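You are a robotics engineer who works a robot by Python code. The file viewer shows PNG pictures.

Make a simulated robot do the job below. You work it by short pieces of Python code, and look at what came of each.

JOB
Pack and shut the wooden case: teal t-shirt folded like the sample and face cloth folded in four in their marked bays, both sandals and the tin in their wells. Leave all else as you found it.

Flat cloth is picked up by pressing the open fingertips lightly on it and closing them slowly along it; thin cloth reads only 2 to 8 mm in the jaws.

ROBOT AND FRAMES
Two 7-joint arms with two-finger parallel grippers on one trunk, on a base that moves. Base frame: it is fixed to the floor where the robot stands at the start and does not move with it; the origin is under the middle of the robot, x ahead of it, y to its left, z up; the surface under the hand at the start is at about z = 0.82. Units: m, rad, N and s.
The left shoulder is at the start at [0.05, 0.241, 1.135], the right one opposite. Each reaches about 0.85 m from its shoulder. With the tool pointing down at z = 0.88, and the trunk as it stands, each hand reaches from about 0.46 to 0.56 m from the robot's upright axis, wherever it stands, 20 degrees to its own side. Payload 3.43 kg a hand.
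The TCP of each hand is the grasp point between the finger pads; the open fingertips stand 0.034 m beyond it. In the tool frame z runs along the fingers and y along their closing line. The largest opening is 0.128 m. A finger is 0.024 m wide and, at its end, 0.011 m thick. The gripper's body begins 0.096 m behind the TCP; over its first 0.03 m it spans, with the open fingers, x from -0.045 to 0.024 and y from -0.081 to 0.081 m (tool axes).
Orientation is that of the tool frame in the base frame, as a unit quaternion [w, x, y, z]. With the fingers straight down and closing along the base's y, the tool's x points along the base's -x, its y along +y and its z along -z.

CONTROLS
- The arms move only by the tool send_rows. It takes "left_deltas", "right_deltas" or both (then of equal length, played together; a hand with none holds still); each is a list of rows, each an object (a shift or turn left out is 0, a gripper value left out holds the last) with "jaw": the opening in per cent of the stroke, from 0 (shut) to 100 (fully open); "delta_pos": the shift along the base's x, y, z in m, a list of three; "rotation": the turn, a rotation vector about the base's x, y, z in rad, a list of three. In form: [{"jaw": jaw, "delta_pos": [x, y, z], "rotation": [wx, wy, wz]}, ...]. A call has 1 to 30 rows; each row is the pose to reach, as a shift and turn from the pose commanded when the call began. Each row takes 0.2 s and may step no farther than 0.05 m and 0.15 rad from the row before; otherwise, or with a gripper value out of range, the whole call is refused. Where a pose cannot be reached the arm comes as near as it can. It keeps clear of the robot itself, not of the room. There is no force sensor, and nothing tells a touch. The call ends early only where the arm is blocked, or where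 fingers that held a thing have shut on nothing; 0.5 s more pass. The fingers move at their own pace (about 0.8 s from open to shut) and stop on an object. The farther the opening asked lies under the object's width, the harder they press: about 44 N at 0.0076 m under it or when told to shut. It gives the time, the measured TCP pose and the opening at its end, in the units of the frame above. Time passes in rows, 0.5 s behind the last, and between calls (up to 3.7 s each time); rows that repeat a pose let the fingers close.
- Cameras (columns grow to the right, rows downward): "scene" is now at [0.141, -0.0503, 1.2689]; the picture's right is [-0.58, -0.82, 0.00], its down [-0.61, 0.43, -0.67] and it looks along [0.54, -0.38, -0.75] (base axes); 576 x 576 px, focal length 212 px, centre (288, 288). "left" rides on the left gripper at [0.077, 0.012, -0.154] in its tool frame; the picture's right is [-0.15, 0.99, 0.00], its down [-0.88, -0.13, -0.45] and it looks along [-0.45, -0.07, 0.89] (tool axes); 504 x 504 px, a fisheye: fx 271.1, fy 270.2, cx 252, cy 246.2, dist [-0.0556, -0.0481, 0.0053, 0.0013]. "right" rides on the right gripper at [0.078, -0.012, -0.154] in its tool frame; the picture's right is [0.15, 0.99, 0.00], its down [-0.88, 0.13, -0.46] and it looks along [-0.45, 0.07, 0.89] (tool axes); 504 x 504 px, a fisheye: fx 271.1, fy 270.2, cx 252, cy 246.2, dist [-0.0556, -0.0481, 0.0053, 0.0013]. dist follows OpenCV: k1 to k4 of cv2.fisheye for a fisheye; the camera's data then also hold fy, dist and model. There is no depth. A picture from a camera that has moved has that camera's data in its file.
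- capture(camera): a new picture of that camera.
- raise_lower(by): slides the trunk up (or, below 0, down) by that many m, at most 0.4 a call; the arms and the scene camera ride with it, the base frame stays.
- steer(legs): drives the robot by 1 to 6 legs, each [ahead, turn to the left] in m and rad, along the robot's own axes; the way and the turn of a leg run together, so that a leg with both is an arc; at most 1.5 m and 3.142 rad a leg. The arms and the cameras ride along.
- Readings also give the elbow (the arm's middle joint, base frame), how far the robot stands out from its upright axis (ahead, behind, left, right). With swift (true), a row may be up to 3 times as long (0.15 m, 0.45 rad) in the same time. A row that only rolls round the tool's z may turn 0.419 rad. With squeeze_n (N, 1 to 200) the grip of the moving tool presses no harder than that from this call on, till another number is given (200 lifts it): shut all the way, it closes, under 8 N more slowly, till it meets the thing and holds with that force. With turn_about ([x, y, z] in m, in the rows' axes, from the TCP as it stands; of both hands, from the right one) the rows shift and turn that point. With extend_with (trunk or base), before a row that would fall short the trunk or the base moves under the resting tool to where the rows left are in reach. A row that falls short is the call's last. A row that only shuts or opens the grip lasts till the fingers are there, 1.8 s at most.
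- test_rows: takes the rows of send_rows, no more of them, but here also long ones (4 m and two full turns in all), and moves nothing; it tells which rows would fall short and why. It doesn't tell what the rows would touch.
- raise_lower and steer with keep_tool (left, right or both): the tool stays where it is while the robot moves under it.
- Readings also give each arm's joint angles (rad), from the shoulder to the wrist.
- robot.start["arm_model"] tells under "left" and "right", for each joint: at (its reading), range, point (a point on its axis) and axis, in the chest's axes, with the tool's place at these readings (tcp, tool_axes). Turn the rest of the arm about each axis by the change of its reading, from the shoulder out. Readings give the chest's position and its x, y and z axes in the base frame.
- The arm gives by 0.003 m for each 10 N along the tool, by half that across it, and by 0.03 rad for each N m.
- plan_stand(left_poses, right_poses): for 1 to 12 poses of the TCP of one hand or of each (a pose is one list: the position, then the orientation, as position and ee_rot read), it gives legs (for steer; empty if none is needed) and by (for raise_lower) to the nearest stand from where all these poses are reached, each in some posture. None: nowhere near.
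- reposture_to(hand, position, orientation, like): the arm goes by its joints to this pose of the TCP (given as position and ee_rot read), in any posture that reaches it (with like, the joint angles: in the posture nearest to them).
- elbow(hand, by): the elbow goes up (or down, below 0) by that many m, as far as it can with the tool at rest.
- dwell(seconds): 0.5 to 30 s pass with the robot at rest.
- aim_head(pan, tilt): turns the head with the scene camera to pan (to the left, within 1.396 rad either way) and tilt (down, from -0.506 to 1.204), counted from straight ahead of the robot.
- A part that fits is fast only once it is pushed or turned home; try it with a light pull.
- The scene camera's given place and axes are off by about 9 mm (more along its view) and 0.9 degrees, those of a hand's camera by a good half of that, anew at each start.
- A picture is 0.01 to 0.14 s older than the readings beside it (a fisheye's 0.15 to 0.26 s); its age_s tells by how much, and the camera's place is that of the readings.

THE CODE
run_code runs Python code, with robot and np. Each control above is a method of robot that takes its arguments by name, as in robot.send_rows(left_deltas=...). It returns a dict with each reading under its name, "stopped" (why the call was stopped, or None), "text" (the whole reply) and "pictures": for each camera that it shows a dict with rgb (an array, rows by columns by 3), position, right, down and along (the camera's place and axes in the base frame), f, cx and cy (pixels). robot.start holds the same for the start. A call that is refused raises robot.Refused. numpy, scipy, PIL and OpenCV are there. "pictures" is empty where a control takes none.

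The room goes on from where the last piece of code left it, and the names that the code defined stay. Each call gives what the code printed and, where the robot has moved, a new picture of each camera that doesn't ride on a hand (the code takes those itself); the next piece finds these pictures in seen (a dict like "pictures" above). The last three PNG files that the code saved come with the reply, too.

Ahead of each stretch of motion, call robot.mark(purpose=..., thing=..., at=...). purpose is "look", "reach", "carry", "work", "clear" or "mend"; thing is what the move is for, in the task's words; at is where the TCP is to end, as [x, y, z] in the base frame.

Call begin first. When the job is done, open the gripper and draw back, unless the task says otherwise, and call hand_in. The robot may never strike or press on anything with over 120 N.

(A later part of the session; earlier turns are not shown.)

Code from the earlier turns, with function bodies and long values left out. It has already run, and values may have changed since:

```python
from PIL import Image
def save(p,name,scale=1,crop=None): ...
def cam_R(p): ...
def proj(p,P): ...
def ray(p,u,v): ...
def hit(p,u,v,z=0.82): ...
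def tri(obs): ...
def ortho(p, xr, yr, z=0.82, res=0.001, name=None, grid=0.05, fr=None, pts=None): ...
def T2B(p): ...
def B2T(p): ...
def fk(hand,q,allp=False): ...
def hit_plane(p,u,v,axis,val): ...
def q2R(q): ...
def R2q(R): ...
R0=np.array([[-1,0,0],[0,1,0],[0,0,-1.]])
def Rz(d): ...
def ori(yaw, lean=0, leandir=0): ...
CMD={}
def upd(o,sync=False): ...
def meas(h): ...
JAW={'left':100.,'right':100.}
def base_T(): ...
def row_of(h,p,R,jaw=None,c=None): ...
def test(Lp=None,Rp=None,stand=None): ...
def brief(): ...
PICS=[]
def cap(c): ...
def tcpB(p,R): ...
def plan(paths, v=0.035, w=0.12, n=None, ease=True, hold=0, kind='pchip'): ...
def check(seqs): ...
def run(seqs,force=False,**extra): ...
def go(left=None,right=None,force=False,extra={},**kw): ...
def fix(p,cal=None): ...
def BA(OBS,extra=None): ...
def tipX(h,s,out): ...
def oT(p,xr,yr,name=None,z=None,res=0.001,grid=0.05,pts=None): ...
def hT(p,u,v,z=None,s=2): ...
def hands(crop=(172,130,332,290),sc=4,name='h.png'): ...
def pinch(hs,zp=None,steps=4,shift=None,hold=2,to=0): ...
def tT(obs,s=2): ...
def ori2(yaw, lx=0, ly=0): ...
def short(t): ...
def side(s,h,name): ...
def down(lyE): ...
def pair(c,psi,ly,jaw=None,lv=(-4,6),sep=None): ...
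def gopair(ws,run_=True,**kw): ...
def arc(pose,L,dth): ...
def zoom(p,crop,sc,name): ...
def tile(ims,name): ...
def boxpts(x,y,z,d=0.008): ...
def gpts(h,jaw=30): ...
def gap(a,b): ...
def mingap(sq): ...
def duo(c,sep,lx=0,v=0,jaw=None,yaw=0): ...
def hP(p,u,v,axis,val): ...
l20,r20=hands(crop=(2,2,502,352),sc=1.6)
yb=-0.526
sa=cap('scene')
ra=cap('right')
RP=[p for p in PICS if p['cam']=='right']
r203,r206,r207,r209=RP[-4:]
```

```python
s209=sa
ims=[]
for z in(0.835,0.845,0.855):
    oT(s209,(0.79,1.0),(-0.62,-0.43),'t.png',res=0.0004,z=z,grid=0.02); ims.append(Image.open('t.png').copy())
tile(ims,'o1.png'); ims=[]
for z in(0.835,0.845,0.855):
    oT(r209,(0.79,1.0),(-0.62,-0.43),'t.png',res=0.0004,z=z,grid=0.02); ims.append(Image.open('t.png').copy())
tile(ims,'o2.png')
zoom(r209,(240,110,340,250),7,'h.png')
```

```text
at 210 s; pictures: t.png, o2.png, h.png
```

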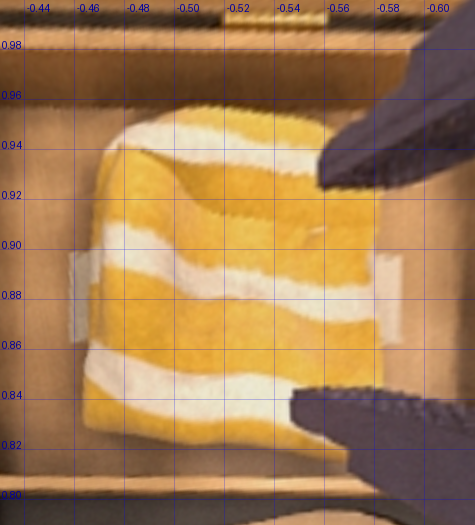

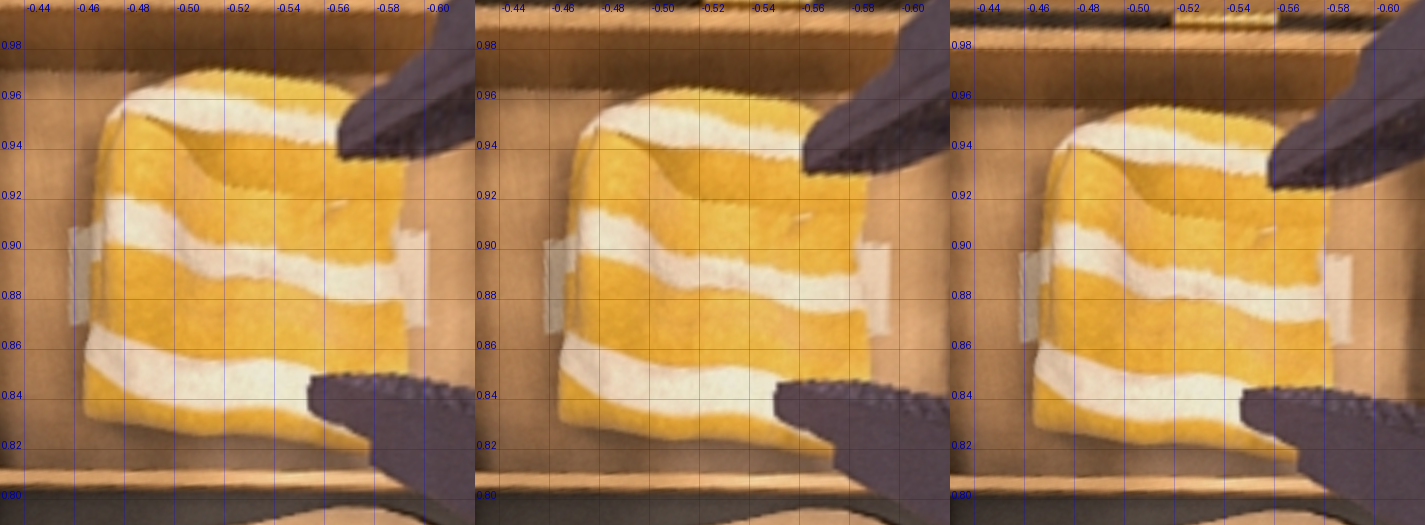

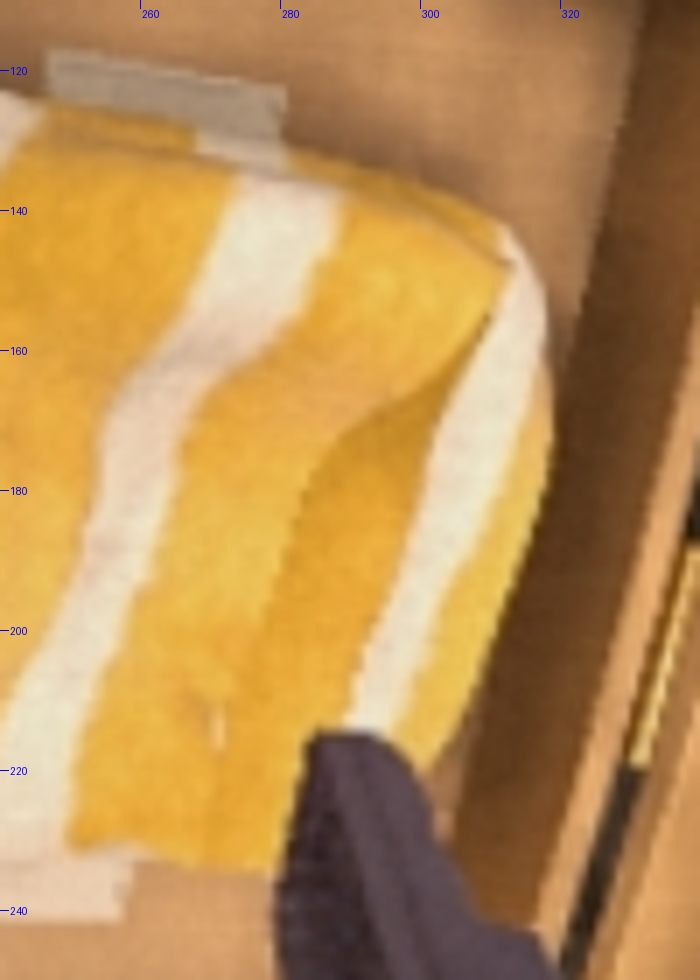

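```python
robot.mark(purpose="mend", thing="face cloth", at=tcpB((0.868,-0.528,0.845),R0))
o=go(right=[((0.834,-0.528,0.875),ori2(-90,12,0),4),((0.834,-0.528,0.8445),ori2(-90,12,0),4),((0.868,-0.528,0.844),ori2(-90,14,0),4)],v=[0.025,0.012,0.008])
brief(); ra=cap('right')
o=go(right=[((0.868,-0.528,0.865),None,4),((0.85,-0.528,0.895),ori2(-90,10,0),35)],v=[0.015,0.02])
brief(); sa=cap('scene'); rb=cap('right')
tile([zoom(ra,(150,90,370,310),4,None),zoom(rb,(150,90,370,310),4,None)],'h0.png')
oT(rb,(0.79,1.0),(-0.62,-0.43),'t.png',res=0.0004,z=0.845,grid=0.02); a=Image.open('t.png').copy()
oT(sa,(0.79,1.0),(-0.62,-0.43),'t.png',res=0.0004,z=0.845,grid=0.02); tile([a,Image.open('t.png').copy()],'t.png')
```

```text
t 212.2 base [ 0.202 -0.386  0.333] chest z 1.1361 out [0.69, 0.28, 0.52, 0.38] stopped None
left tip [ 0.6038 -0.1863  0.9847] err [0.  0.2 0. ] dir [ 0.  0. -1.] w 0.09 q [1.881, 0.84, -1.55, 1.965, -1.281, 1.721, 0.016] elb [0.46 0.07 1.2 ]
right tip [ 0.8678 -0.5278  0.8442] err [-0.2  0.2  0.2] dir [ 0.24 -0.   -0.97] w 0.005 q [1.562, 0.311, -1.669, 0.99, -1.681, 1.3, -0.862] elb [ 0.56 -0.7   1.13]
t 213.7 base [ 0.202 -0.386  0.333] chest z 1.136 out [0.68, 0.28, 0.52, 0.38] stopped None
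left tip [ 0.6039 -0.1863  0.9847] err [0.1 0.3 0. ] dir [ 0.  0. -1.] w 0.09 q [1.881, 0.84, -1.55, 1.965, -1.281, 1.721, 0.016] elb [0.46 0.07 1.2 ]
right tip [ 0.8504 -0.5277  0.8951] err [0.4 0.3 0.1] dir [ 0.18 -0.   -0.98] w 0.0445 q [1.644, 0.316, -1.63, 0.998, -1.607, 1.443, -0.878] elb [ 0.56 -0.7   1.16]
at 214 s; pictures: scene, h0.png, t.png
```

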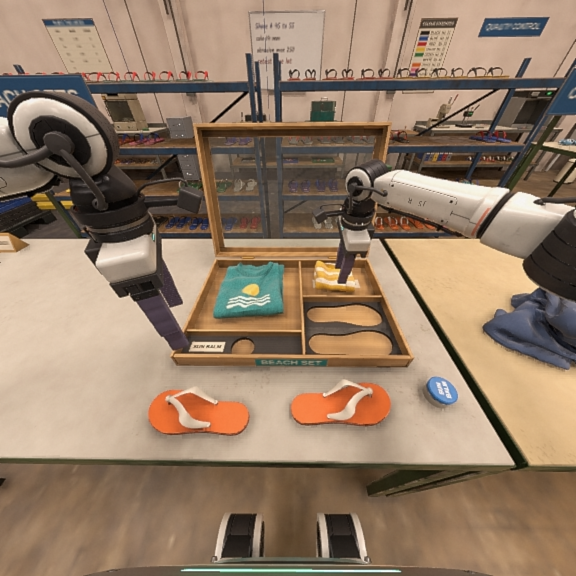

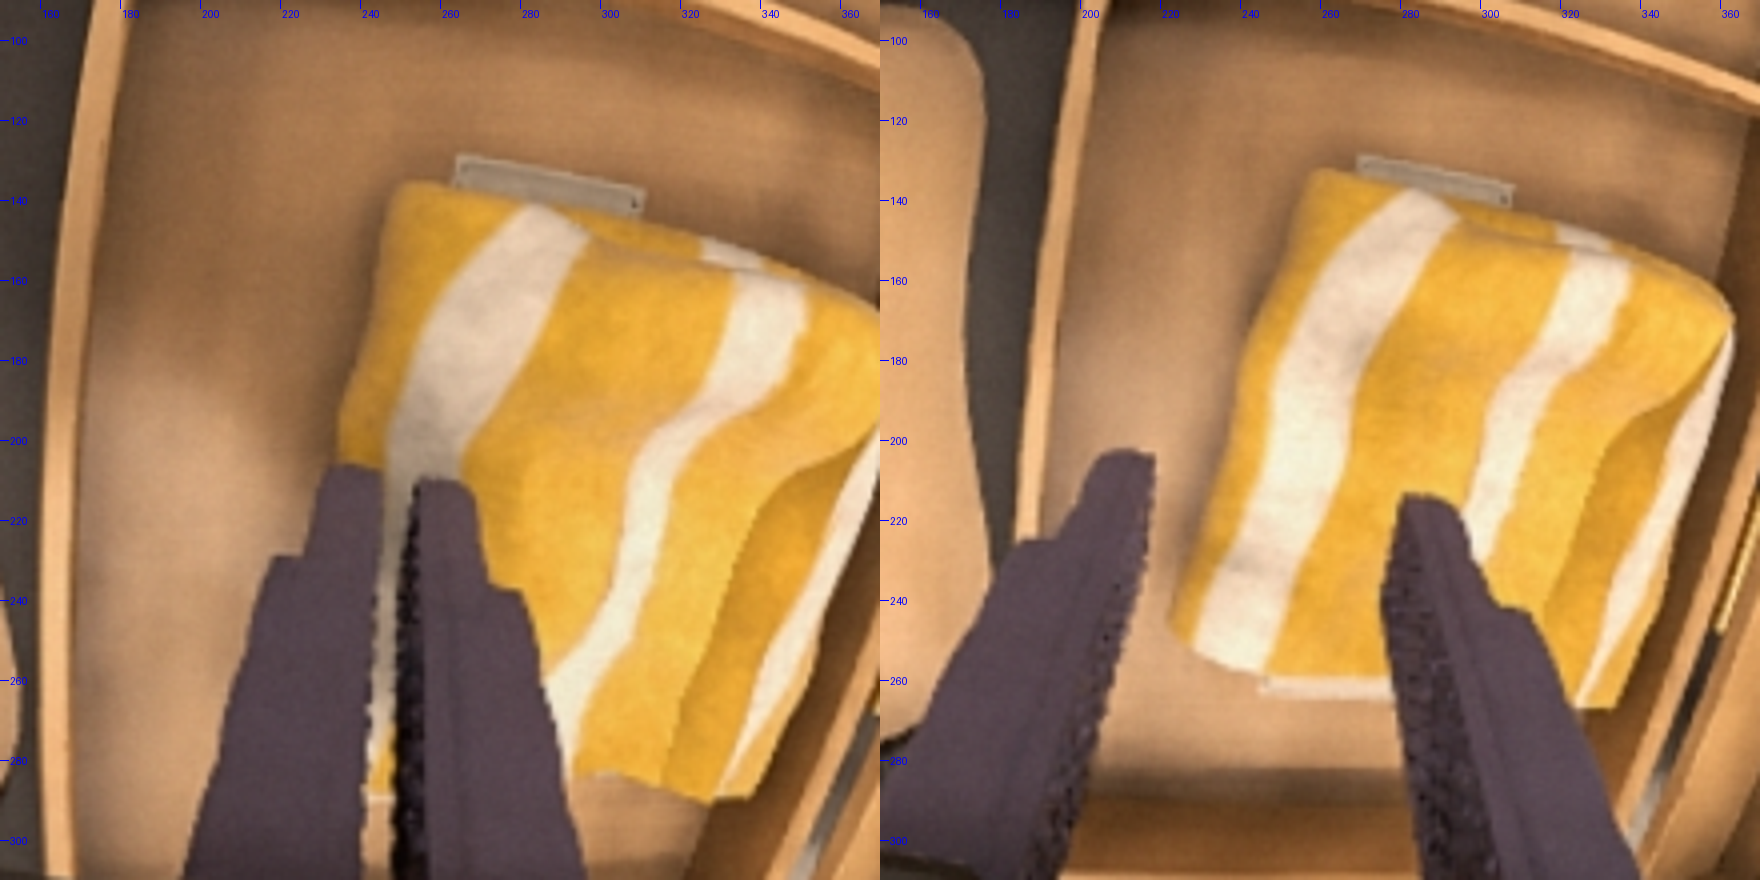

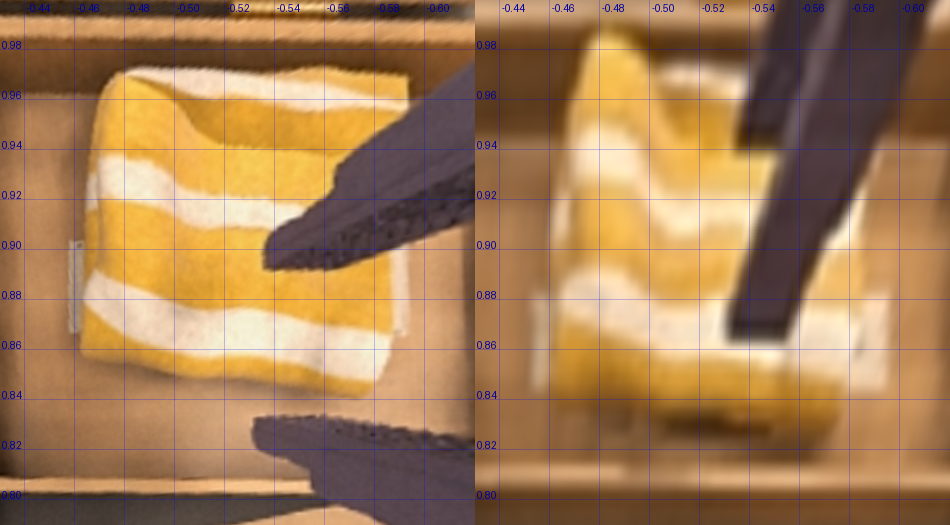

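```python
robot.mark(purpose="mend", thing="face cloth", at=tcpB((0.864,-0.528,0.833),R0))
Rg=ori2(-90,12,-11)
o=go(right=[((0.862,-0.526,0.868),Rg,34),((0.864,-0.528,0.8335),Rg,34)],v=[0.02,0.011])
brief(); ra=cap('right')
if o and not o['stopped']:
    p,R=CMD['right']; sq={'right':[(p+[0.006*i/6,0,0.002*i/6],R,34*(1-i/6)) for i in range(1,7)]}; sq['right']+=[sq['right'][-1]]*2
    o=run(sq,force=True,squeeze_n=14)
    brief(); rb=cap('right')
    tile([zoom(ra,(170,90,390,300),4,None),zoom(rb,(170,90,390,300),4,None)],'h0.png')
```

```text
t 215.3 base [ 0.202 -0.386  0.333] chest z 1.1361 out [0.69, 0.28, 0.52, 0.34] stopped None
left tip [ 0.6036 -0.1862  0.9848] err [-0.2  0.3  0.1] dir [ 0.  0. -1.] w 0.09 q [1.88, 0.84, -1.55, 1.965, -1.281, 1.721, 0.016] elb [0.46 0.07 1.2 ]
right tip [ 0.8642 -0.5272  0.8352] err [0.2 0.8 1.7] dir [ 0.21 -0.19 -0.96] w 0.0445 q [1.569, 0.159, -1.749, 0.857, -1.74, 1.398, -0.848] elb [ 0.57 -0.65  1.13]
t 218.7 base [ 0.202 -0.386  0.333] chest z 1.1361 out [0.7, 0.28, 0.52, 0.33] stopped None
left tip [ 0.6034 -0.1861  0.9848] err [-0.4  0.5  0.1] dir [ 0.  0. -1.] w 0.09 q [1.881, 0.84, -1.55, 1.965, -1.281, 1.721, 0.016] elb [0.46 0.07 1.2 ]
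right tip [ 0.8705 -0.527   0.8387] err [0.5 1.  3.2] dir [ 0.21 -0.19 -0.96] w 0.0122 q [1.569, 0.131, -1.745, 0.798, -1.735, 1.401, -0.883] elb [ 0.57 -0.65  1.13]
at 219 s; pictures: scene, h0.png
```

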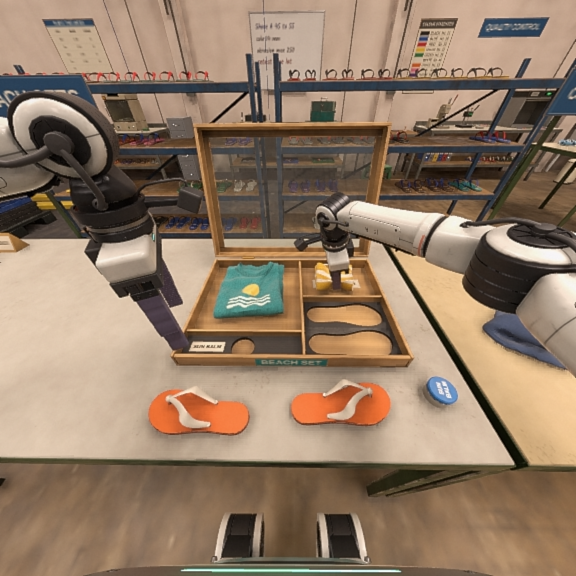

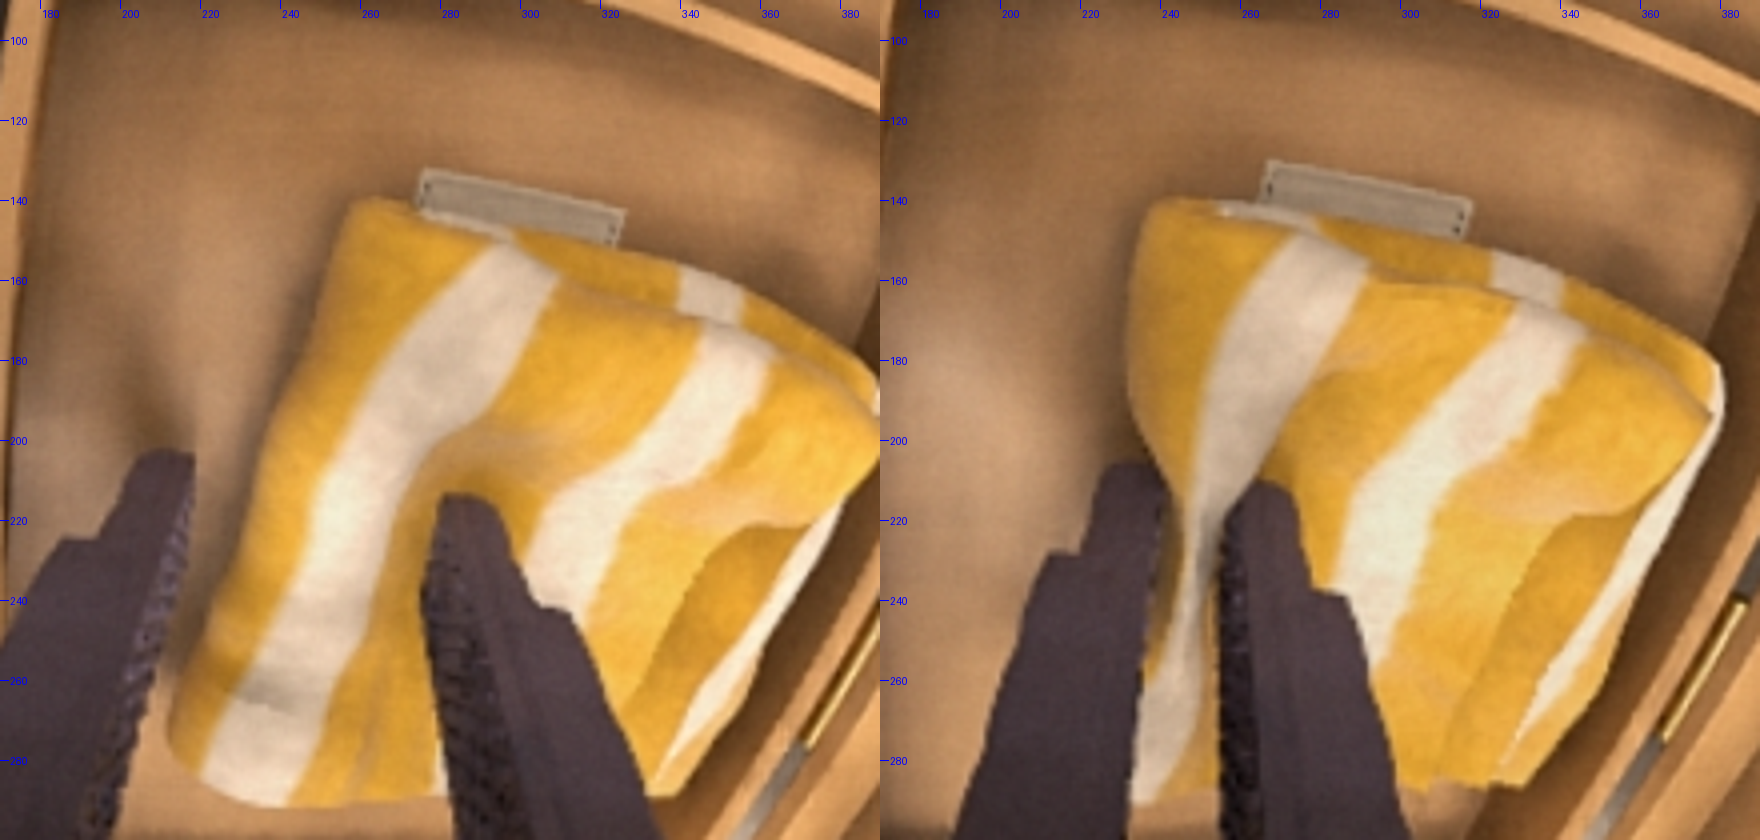

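```python
brief()
s=cap('scene'); r=cap('right'); l=cap('left')
save(s['rgb'],'s.png') if False else None
from PIL import Image
Image.fromarray(s['rgb']).resize((1152,1152),Image.LANCZOS).save('s.png')
Image.fromarray(r['rgb']).resize((1008,1008),Image.LANCZOS).save('r.png')
Image.fromarray(l['rgb']).resize((1008,1008),Image.LANCZOS).save('l.png')
```

```text
t 218.7 base [ 0.202 -0.386  0.333] chest z 1.1361 out [0.7, 0.28, 0.52, 0.33] stopped None
left tip [ 0.6034 -0.1861  0.9848] err [-0.4  0.5  0.1] dir [ 0.  0. -1.] w 0.09 q [1.881, 0.84, -1.55, 1.965, -1.281, 1.721, 0.016] elb [0.46 0.07 1.2 ]
right tip [ 0.8705 -0.527   0.8387] err [0.5 1.  3.2] dir [ 0.21 -0.19 -0.96] w 0.0122 q [1.569, 0.131, -1.745, 0.798, -1.735, 1.401, -0.883] elb [ 0.57 -0.65  1.13]
at 219 s; pictures: s.png, r.png, l.png
```

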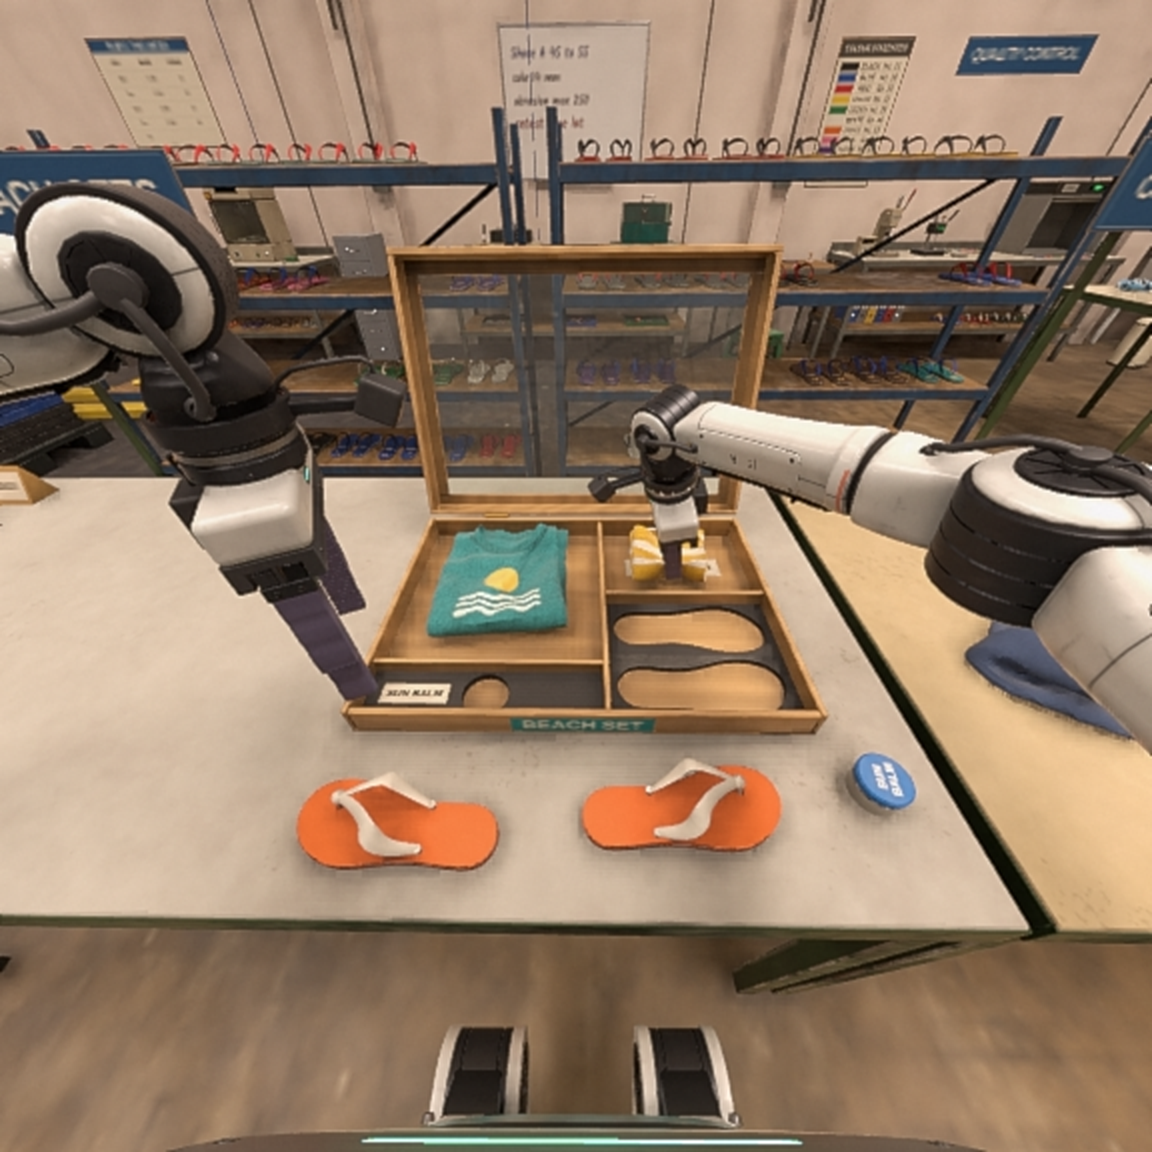

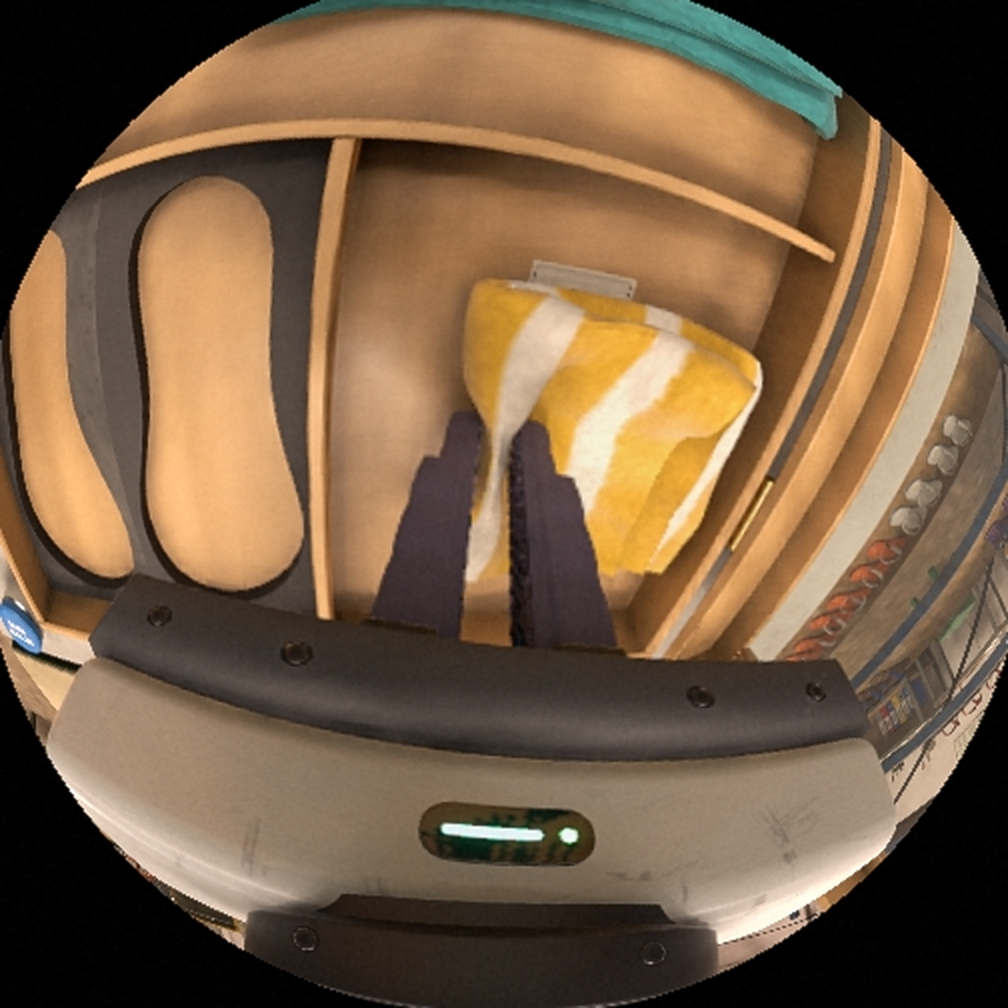

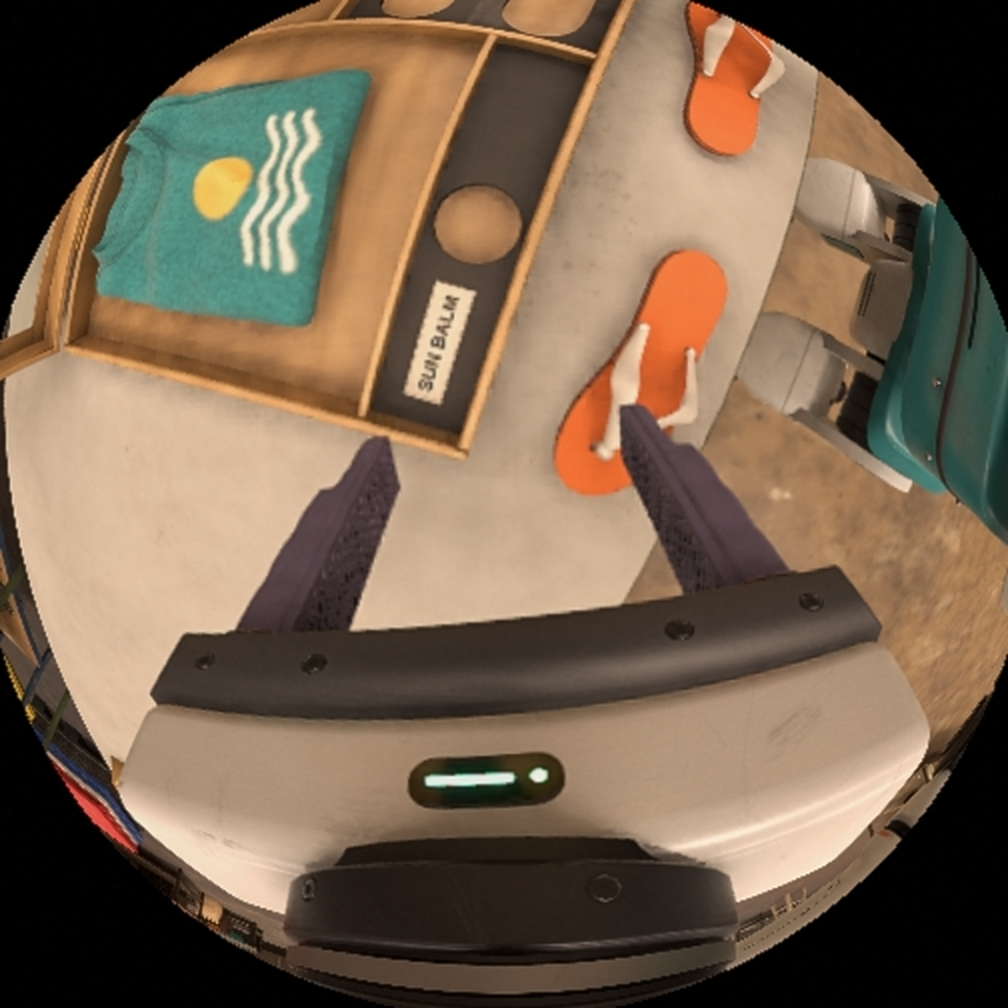

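```python
import inspect
print(CMD['right'][0] if isinstance(CMD['right'],(tuple,list)) else CMD['right'], JAW)
path=[(np.array([0.885,-0.53,0.90]),ori2(-90,12,-11),0),(np.array([0.885,-0.56,0.975]),ori2(-70,12,-10),0),(np.array([0.885,-0.64,1.0]),ori2(-25,12,-8),0),(np.array([0.885,-0.685,1.0]),ori2(0,12,-8),0)]
seq=plan({'right':path},v=0.03,w=0.12)
print(len(seq['right']))
print(check(seq))
```

```text
[ 0.87   -0.528   0.8355] {'left': np.float64(70.0), 'right': 0.0}
17
every row is in reach
at 219 s; pictures: scene
```

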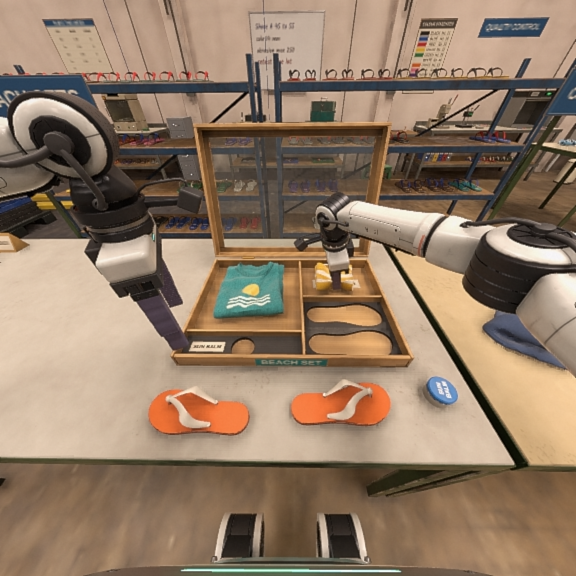

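```python
robot.mark(purpose='mend',thing='face cloth',at=list(map(float,tcpB(path[-1][0],path[-1][1]))))
o=run(seq); brief()
s=cap('scene'); r=cap('right'); l=cap('left')
zoom(s,(290,170,450,330),6,'s.png')
Image.fromarray(r['rgb']).resize((1008,1008),Image.LANCZOS).save('r.png')
```

```text
t 222.6 base [ 0.202 -0.386  0.333] chest z 1.1361 out [0.69, 0.28, 0.52, 0.4] stopped None
left tip [ 0.6038 -0.1864  0.9847] err [0.1 0.1 0. ] dir [ 0.  0. -1.] w 0.09 q [1.881, 0.84, -1.55, 1.965, -1.281, 1.721, 0.016] elb [0.46 0.07 1.2 ]
right tip [ 0.8854 -0.6849  0.9996] err [ 0.4  0.1 -0.4] dir [ 0.21 -0.14 -0.97] w 0.0095 q [1.819, 0.398, -1.663, 0.724, -1.623, 1.587, -2.843] elb [ 0.54 -0.73  1.21]
at 224 s; pictures: scene, s.png, r.png
```

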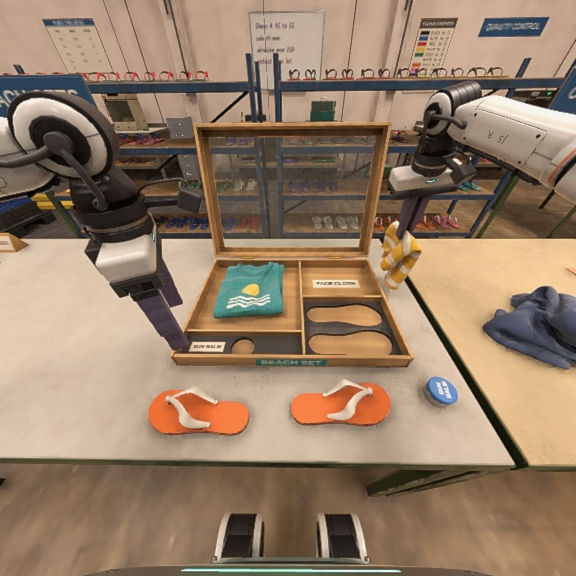

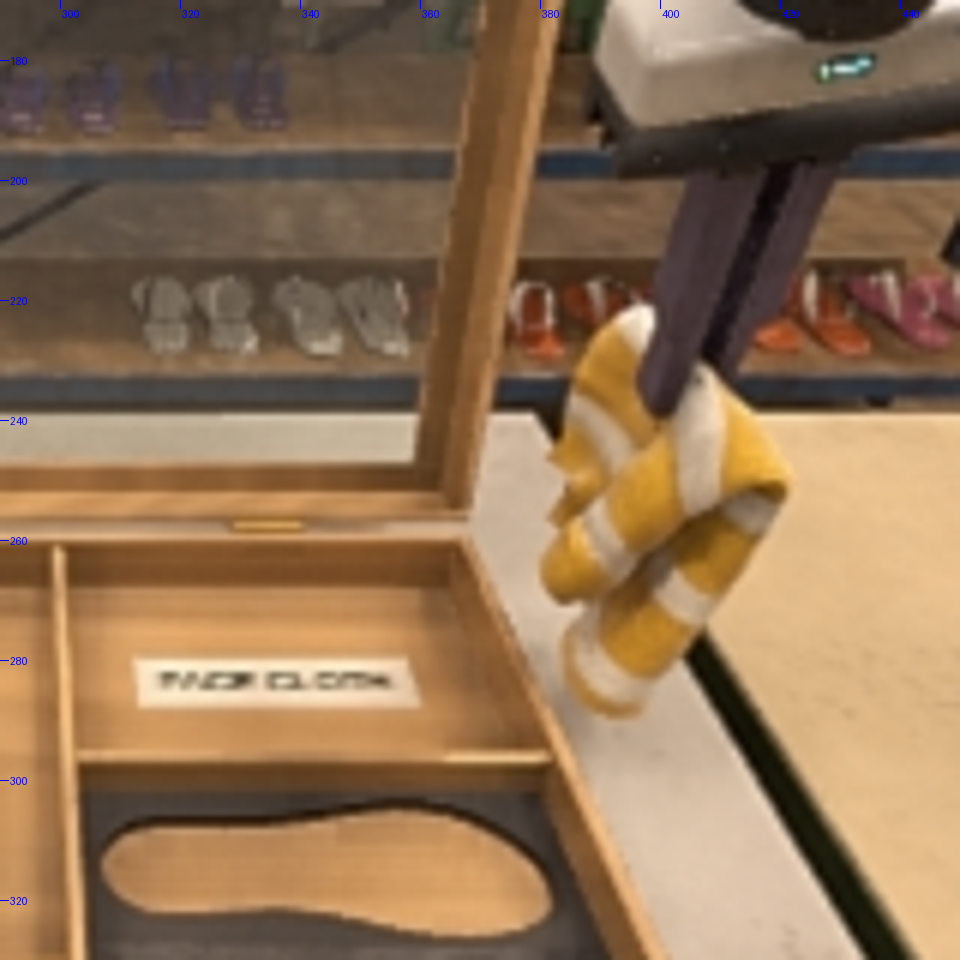

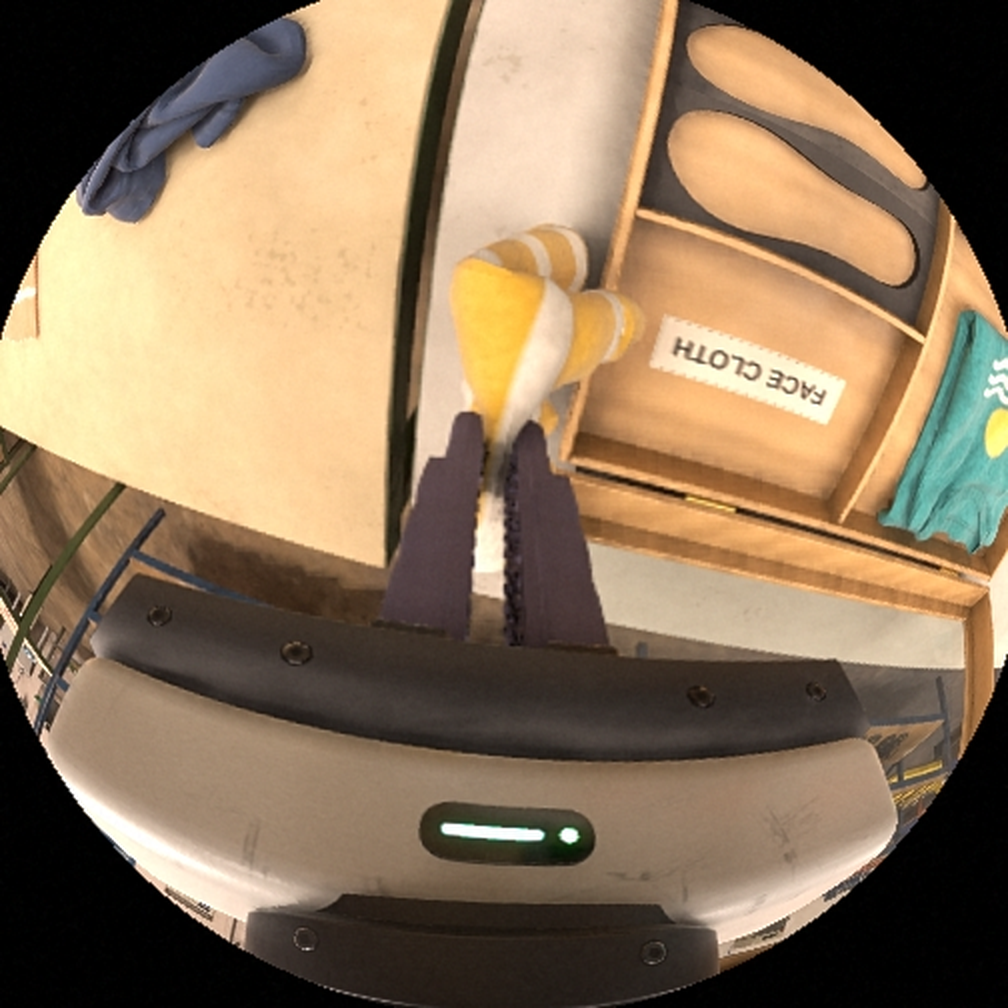

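```python
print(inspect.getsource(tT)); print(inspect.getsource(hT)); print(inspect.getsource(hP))
PICS['s30']=s;PICS['r30']=r;PICS['l30']=l
zoom(r,(200,90,350,240),6,'r.png')
Image.fromarray(l['rgb']).resize((1008,1008),Image.LANCZOS).save('l.png')
for n,a,b in [('short end',(384,269),(320,160)),('long end',(391,289),(287,117)),('fold near',(420,251),(229,136))]:
    print(n,tT([(s,*a),(r,*b)],s=1))
```

```text
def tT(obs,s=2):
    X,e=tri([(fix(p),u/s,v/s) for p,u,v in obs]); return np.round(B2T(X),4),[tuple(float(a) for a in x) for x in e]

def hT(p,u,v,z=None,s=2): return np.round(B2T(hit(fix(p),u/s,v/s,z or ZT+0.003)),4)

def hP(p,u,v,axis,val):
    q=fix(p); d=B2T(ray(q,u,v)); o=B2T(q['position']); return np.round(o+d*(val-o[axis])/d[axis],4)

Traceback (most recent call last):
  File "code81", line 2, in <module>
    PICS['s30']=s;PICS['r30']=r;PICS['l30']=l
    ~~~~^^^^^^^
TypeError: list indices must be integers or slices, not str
at 224 s; pictures: none, as the robot has not moved
```

```python
s30,r30,l30=s,r,l
zoom(r,(200,90,350,240),6,'r.png')
Image.fromarray(l['rgb']).resize((1008,1008),Image.LANCZOS).save('l.png')
for n,a,b in [('short end',(384,269),(320,160)),('long end',(391,289),(287,117)),('fold near',(420,251),(229,136))]:
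    print(n,tT([(s,*a),(r,*b)],s=1))
```

```text
short end (array([ 0.8477, -0.6398,  0.9177]), [(-1.8, -1.3), (-3.5, -5.3)])
long end (array([ 0.8286, -0.6761,  0.8553]), [(-0.3, -0.2), (-0.6, -0.6)])
fold near (array([ 0.8282, -0.7092,  0.9836]), [(0.2, 0.0), (0.4, 0.3)])
at 224 s; pictures: r.png, l.png
```

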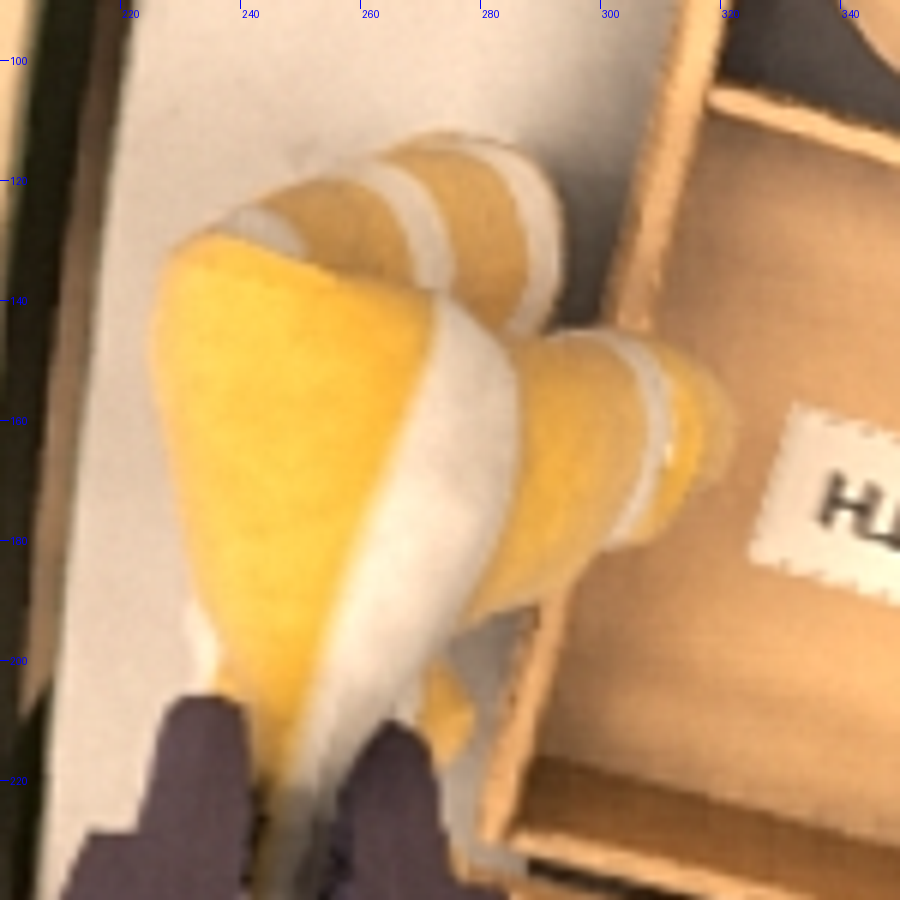

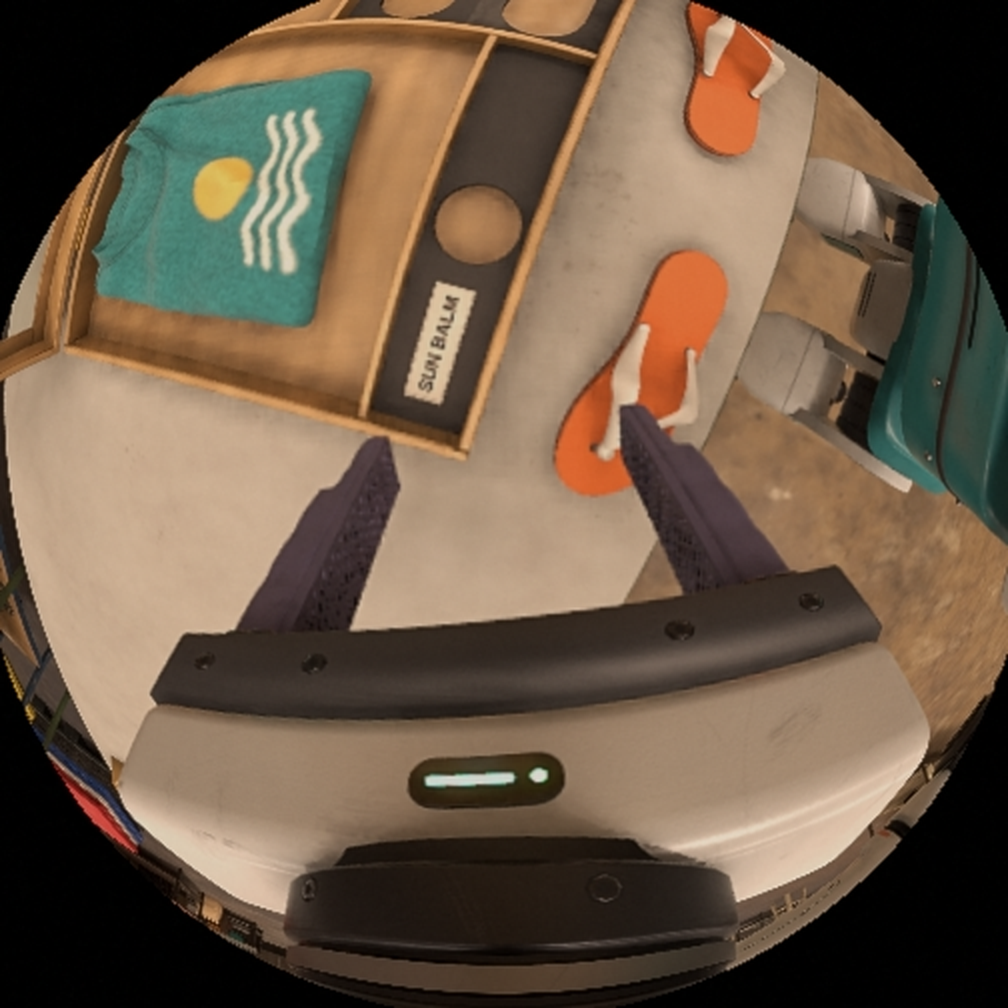

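```python
full=[(np.array([0.888,-0.68,0.98]),ori2(0,12,-38),0),(np.array([0.888,-0.675,0.935]),ori2(0,12,-38),0),(np.array([0.888,-0.60,0.895]),ori2(0,12,-38),0),(np.array([0.888,-0.52,0.865]),ori2(0,12,-38),0),(np.array([0.888,-0.465,0.845]),ori2(0,12,-38),0)]
seq=plan({'right':full},v=0.03,w=0.12)
print(check(seq))
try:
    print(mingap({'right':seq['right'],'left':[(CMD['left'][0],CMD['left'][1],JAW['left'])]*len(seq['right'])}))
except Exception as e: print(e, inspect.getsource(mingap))
```

```text
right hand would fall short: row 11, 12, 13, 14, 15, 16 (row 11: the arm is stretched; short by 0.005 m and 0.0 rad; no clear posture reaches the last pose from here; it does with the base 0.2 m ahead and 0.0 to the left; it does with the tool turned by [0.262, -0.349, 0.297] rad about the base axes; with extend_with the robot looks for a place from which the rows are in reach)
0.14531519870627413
at 225 s; pictures: scene
```

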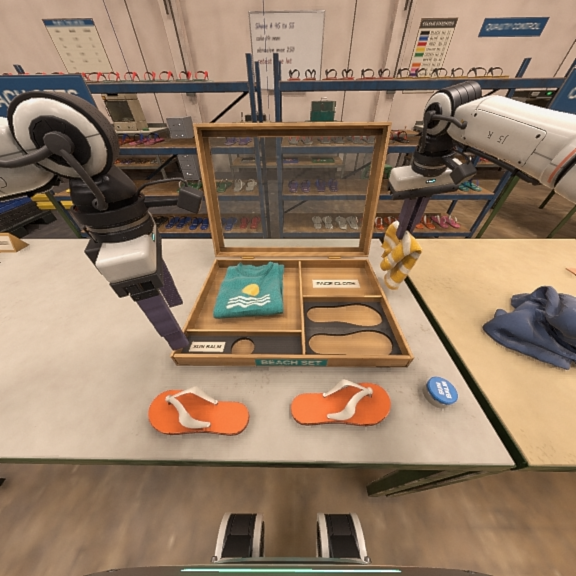

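```python
for lx,tl in [(12,(-38,-38,-28,-14,-6)),(16,(-38,-38,-30,-20,-12)),(20,(-38,-38,-34,-26,-20))]:
    P=[(0.888,-0.68,0.98),(0.888,-0.675,0.935),(0.888,-0.60,0.895),(0.888,-0.52,0.865),(0.888,-0.465,0.845)]
    full=[(np.array(p),ori2(0,lx,t),0) for p,t in zip(P,tl)]
    seq=plan({'right':full},v=0.03,w=0.12)
    print(lx,tl,check(seq)[:200])
```

```text
12 (-38, -38, -28, -14, -6) every row is in reach
16 (-38, -38, -30, -20, -12) every row is in reach
20 (-38, -38, -34, -26, -20) every row is in reach
at 225 s; pictures: scene
```

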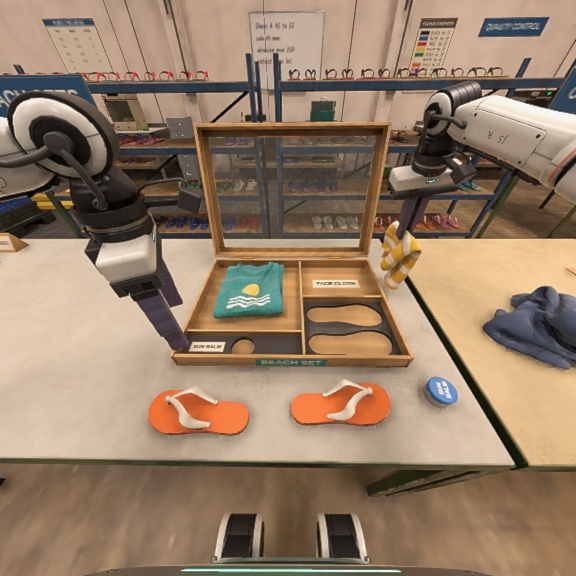

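```python
p=np.array([0.888,-0.68,0.975]);R=ori2(0,12,-40)
robot.mark(purpose='mend',thing='face cloth',at=list(map(float,tcpB(p,R))))
go(right=[(p,R,0)],v=0.03,w=0.12); brief()
s=cap('scene'); r=cap('right'); l=cap('left')
zoom(s,(290,170,450,330),6,'s.png')
Image.fromarray(r['rgb']).resize((1008,1008),Image.LANCZOS).save('r.png')
```

```text
t 227.3 base [ 0.202 -0.386  0.333] chest z 1.1361 out [0.7, 0.28, 0.52, 0.33] stopped None
left tip [ 0.6038 -0.1866  0.9848] err [0.  0.  0.1] dir [ 0.  0. -1.] w 0.09 q [1.881, 0.84, -1.55, 1.965, -1.281, 1.721, 0.016] elb [0.46 0.07 1.2 ]
right tip [ 0.8886 -0.6802  0.975 ] err [ 0.6 -0.2 -0. ] dir [ 0.21 -0.63 -0.75] w 0.0092 q [1.761, 0.126, -1.93, 0.688, -1.902, 1.66, -2.705] elb [ 0.56 -0.64  1.19]
at 228 s; pictures: scene, s.png, r.png
```

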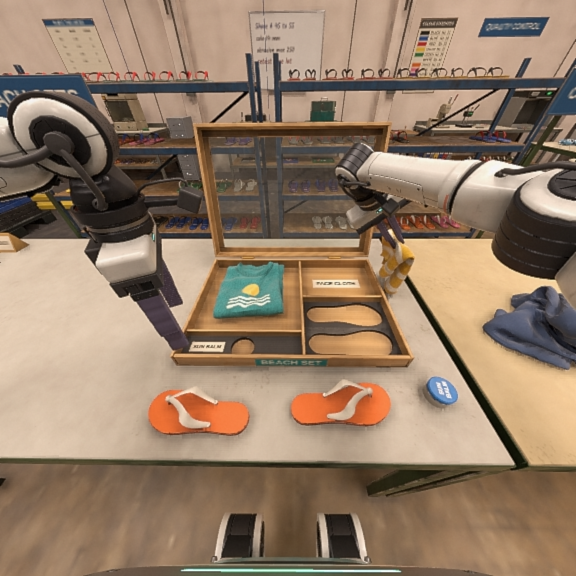

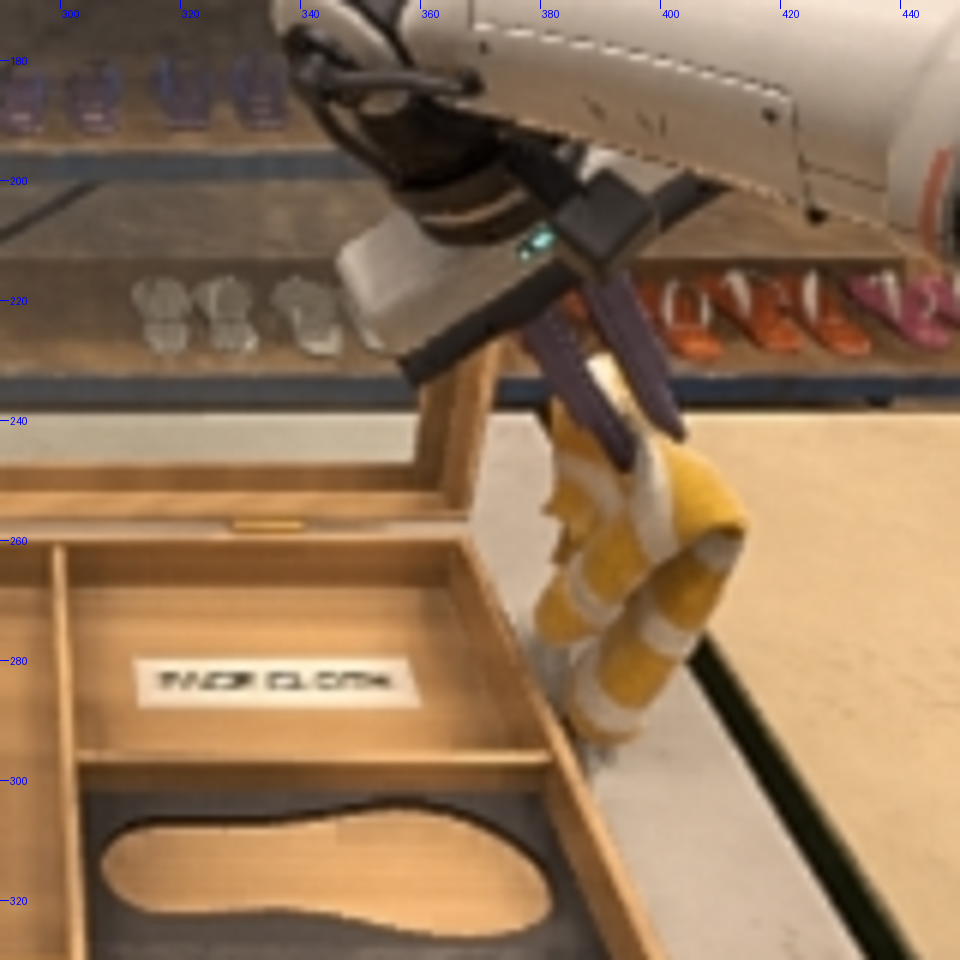

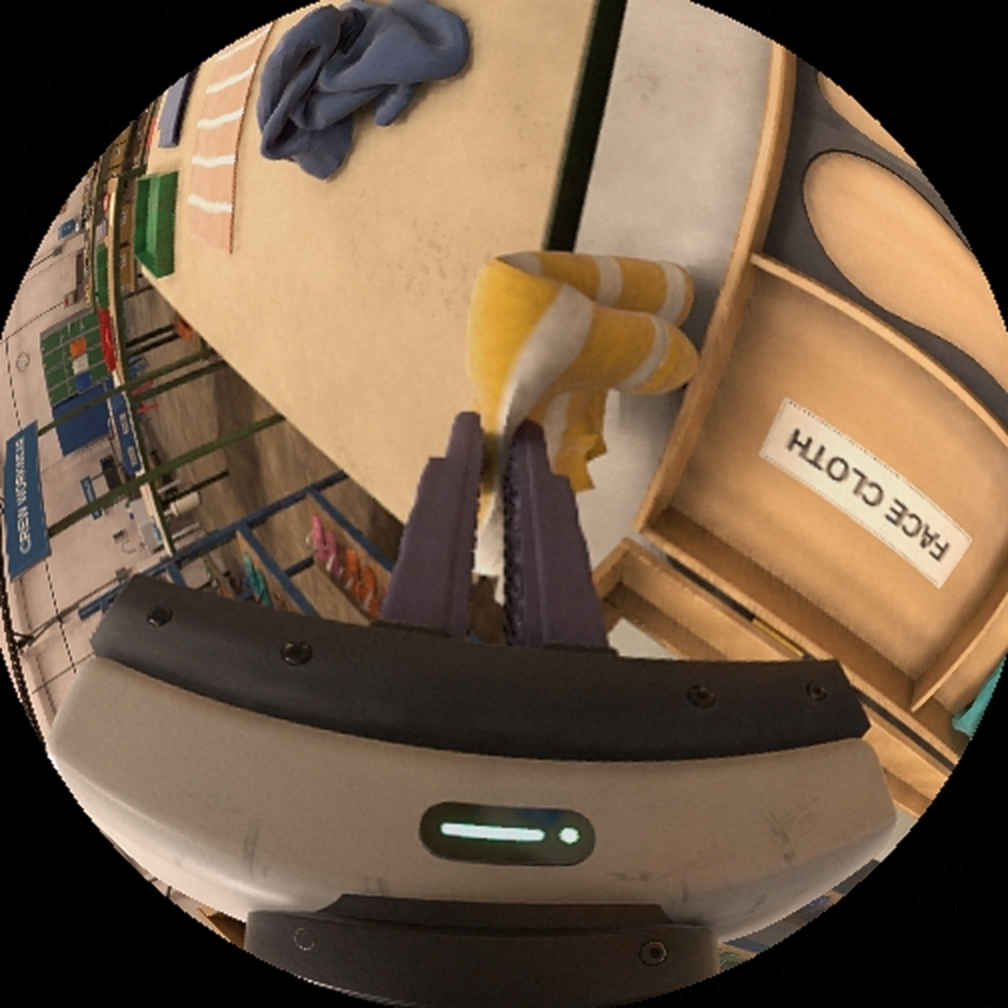

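```python
s31,r31=s,r
zoom(r,(220,110,370,260),6,'r.png')
for n,a,b in [('short end',(382,276),(347,182)),('long end',(391,293),(346,143)),('fold near',(413,257),(244,130)),('short far',(381.5,255),(302,225)),('long far',(383,263),(296,243))]:
    print(n,tT([(s,*a),(r,*b)],s=1))
```

```text
short end (array([ 0.8635, -0.653 ,  0.8758]), [(-1.1, -0.2), (-2.2, -2.3)])
long end (array([ 0.8382, -0.6832,  0.8299]), [(-1.7, -0.1), (-3.3, -2.7)])
fold near (array([ 0.8244, -0.6977,  0.97  ]), [(1.1, -0.5), (3.7, 0.8)])
short far (array([ 0.9024, -0.6574,  0.9232]), [(1.3, 0.1), (3.0, 2.8)])
long far (array([ 0.99  , -0.7055,  0.8337]), [(-1.8, -0.4), (-2.7, -3.4)])
at 228 s; pictures: r.png
```

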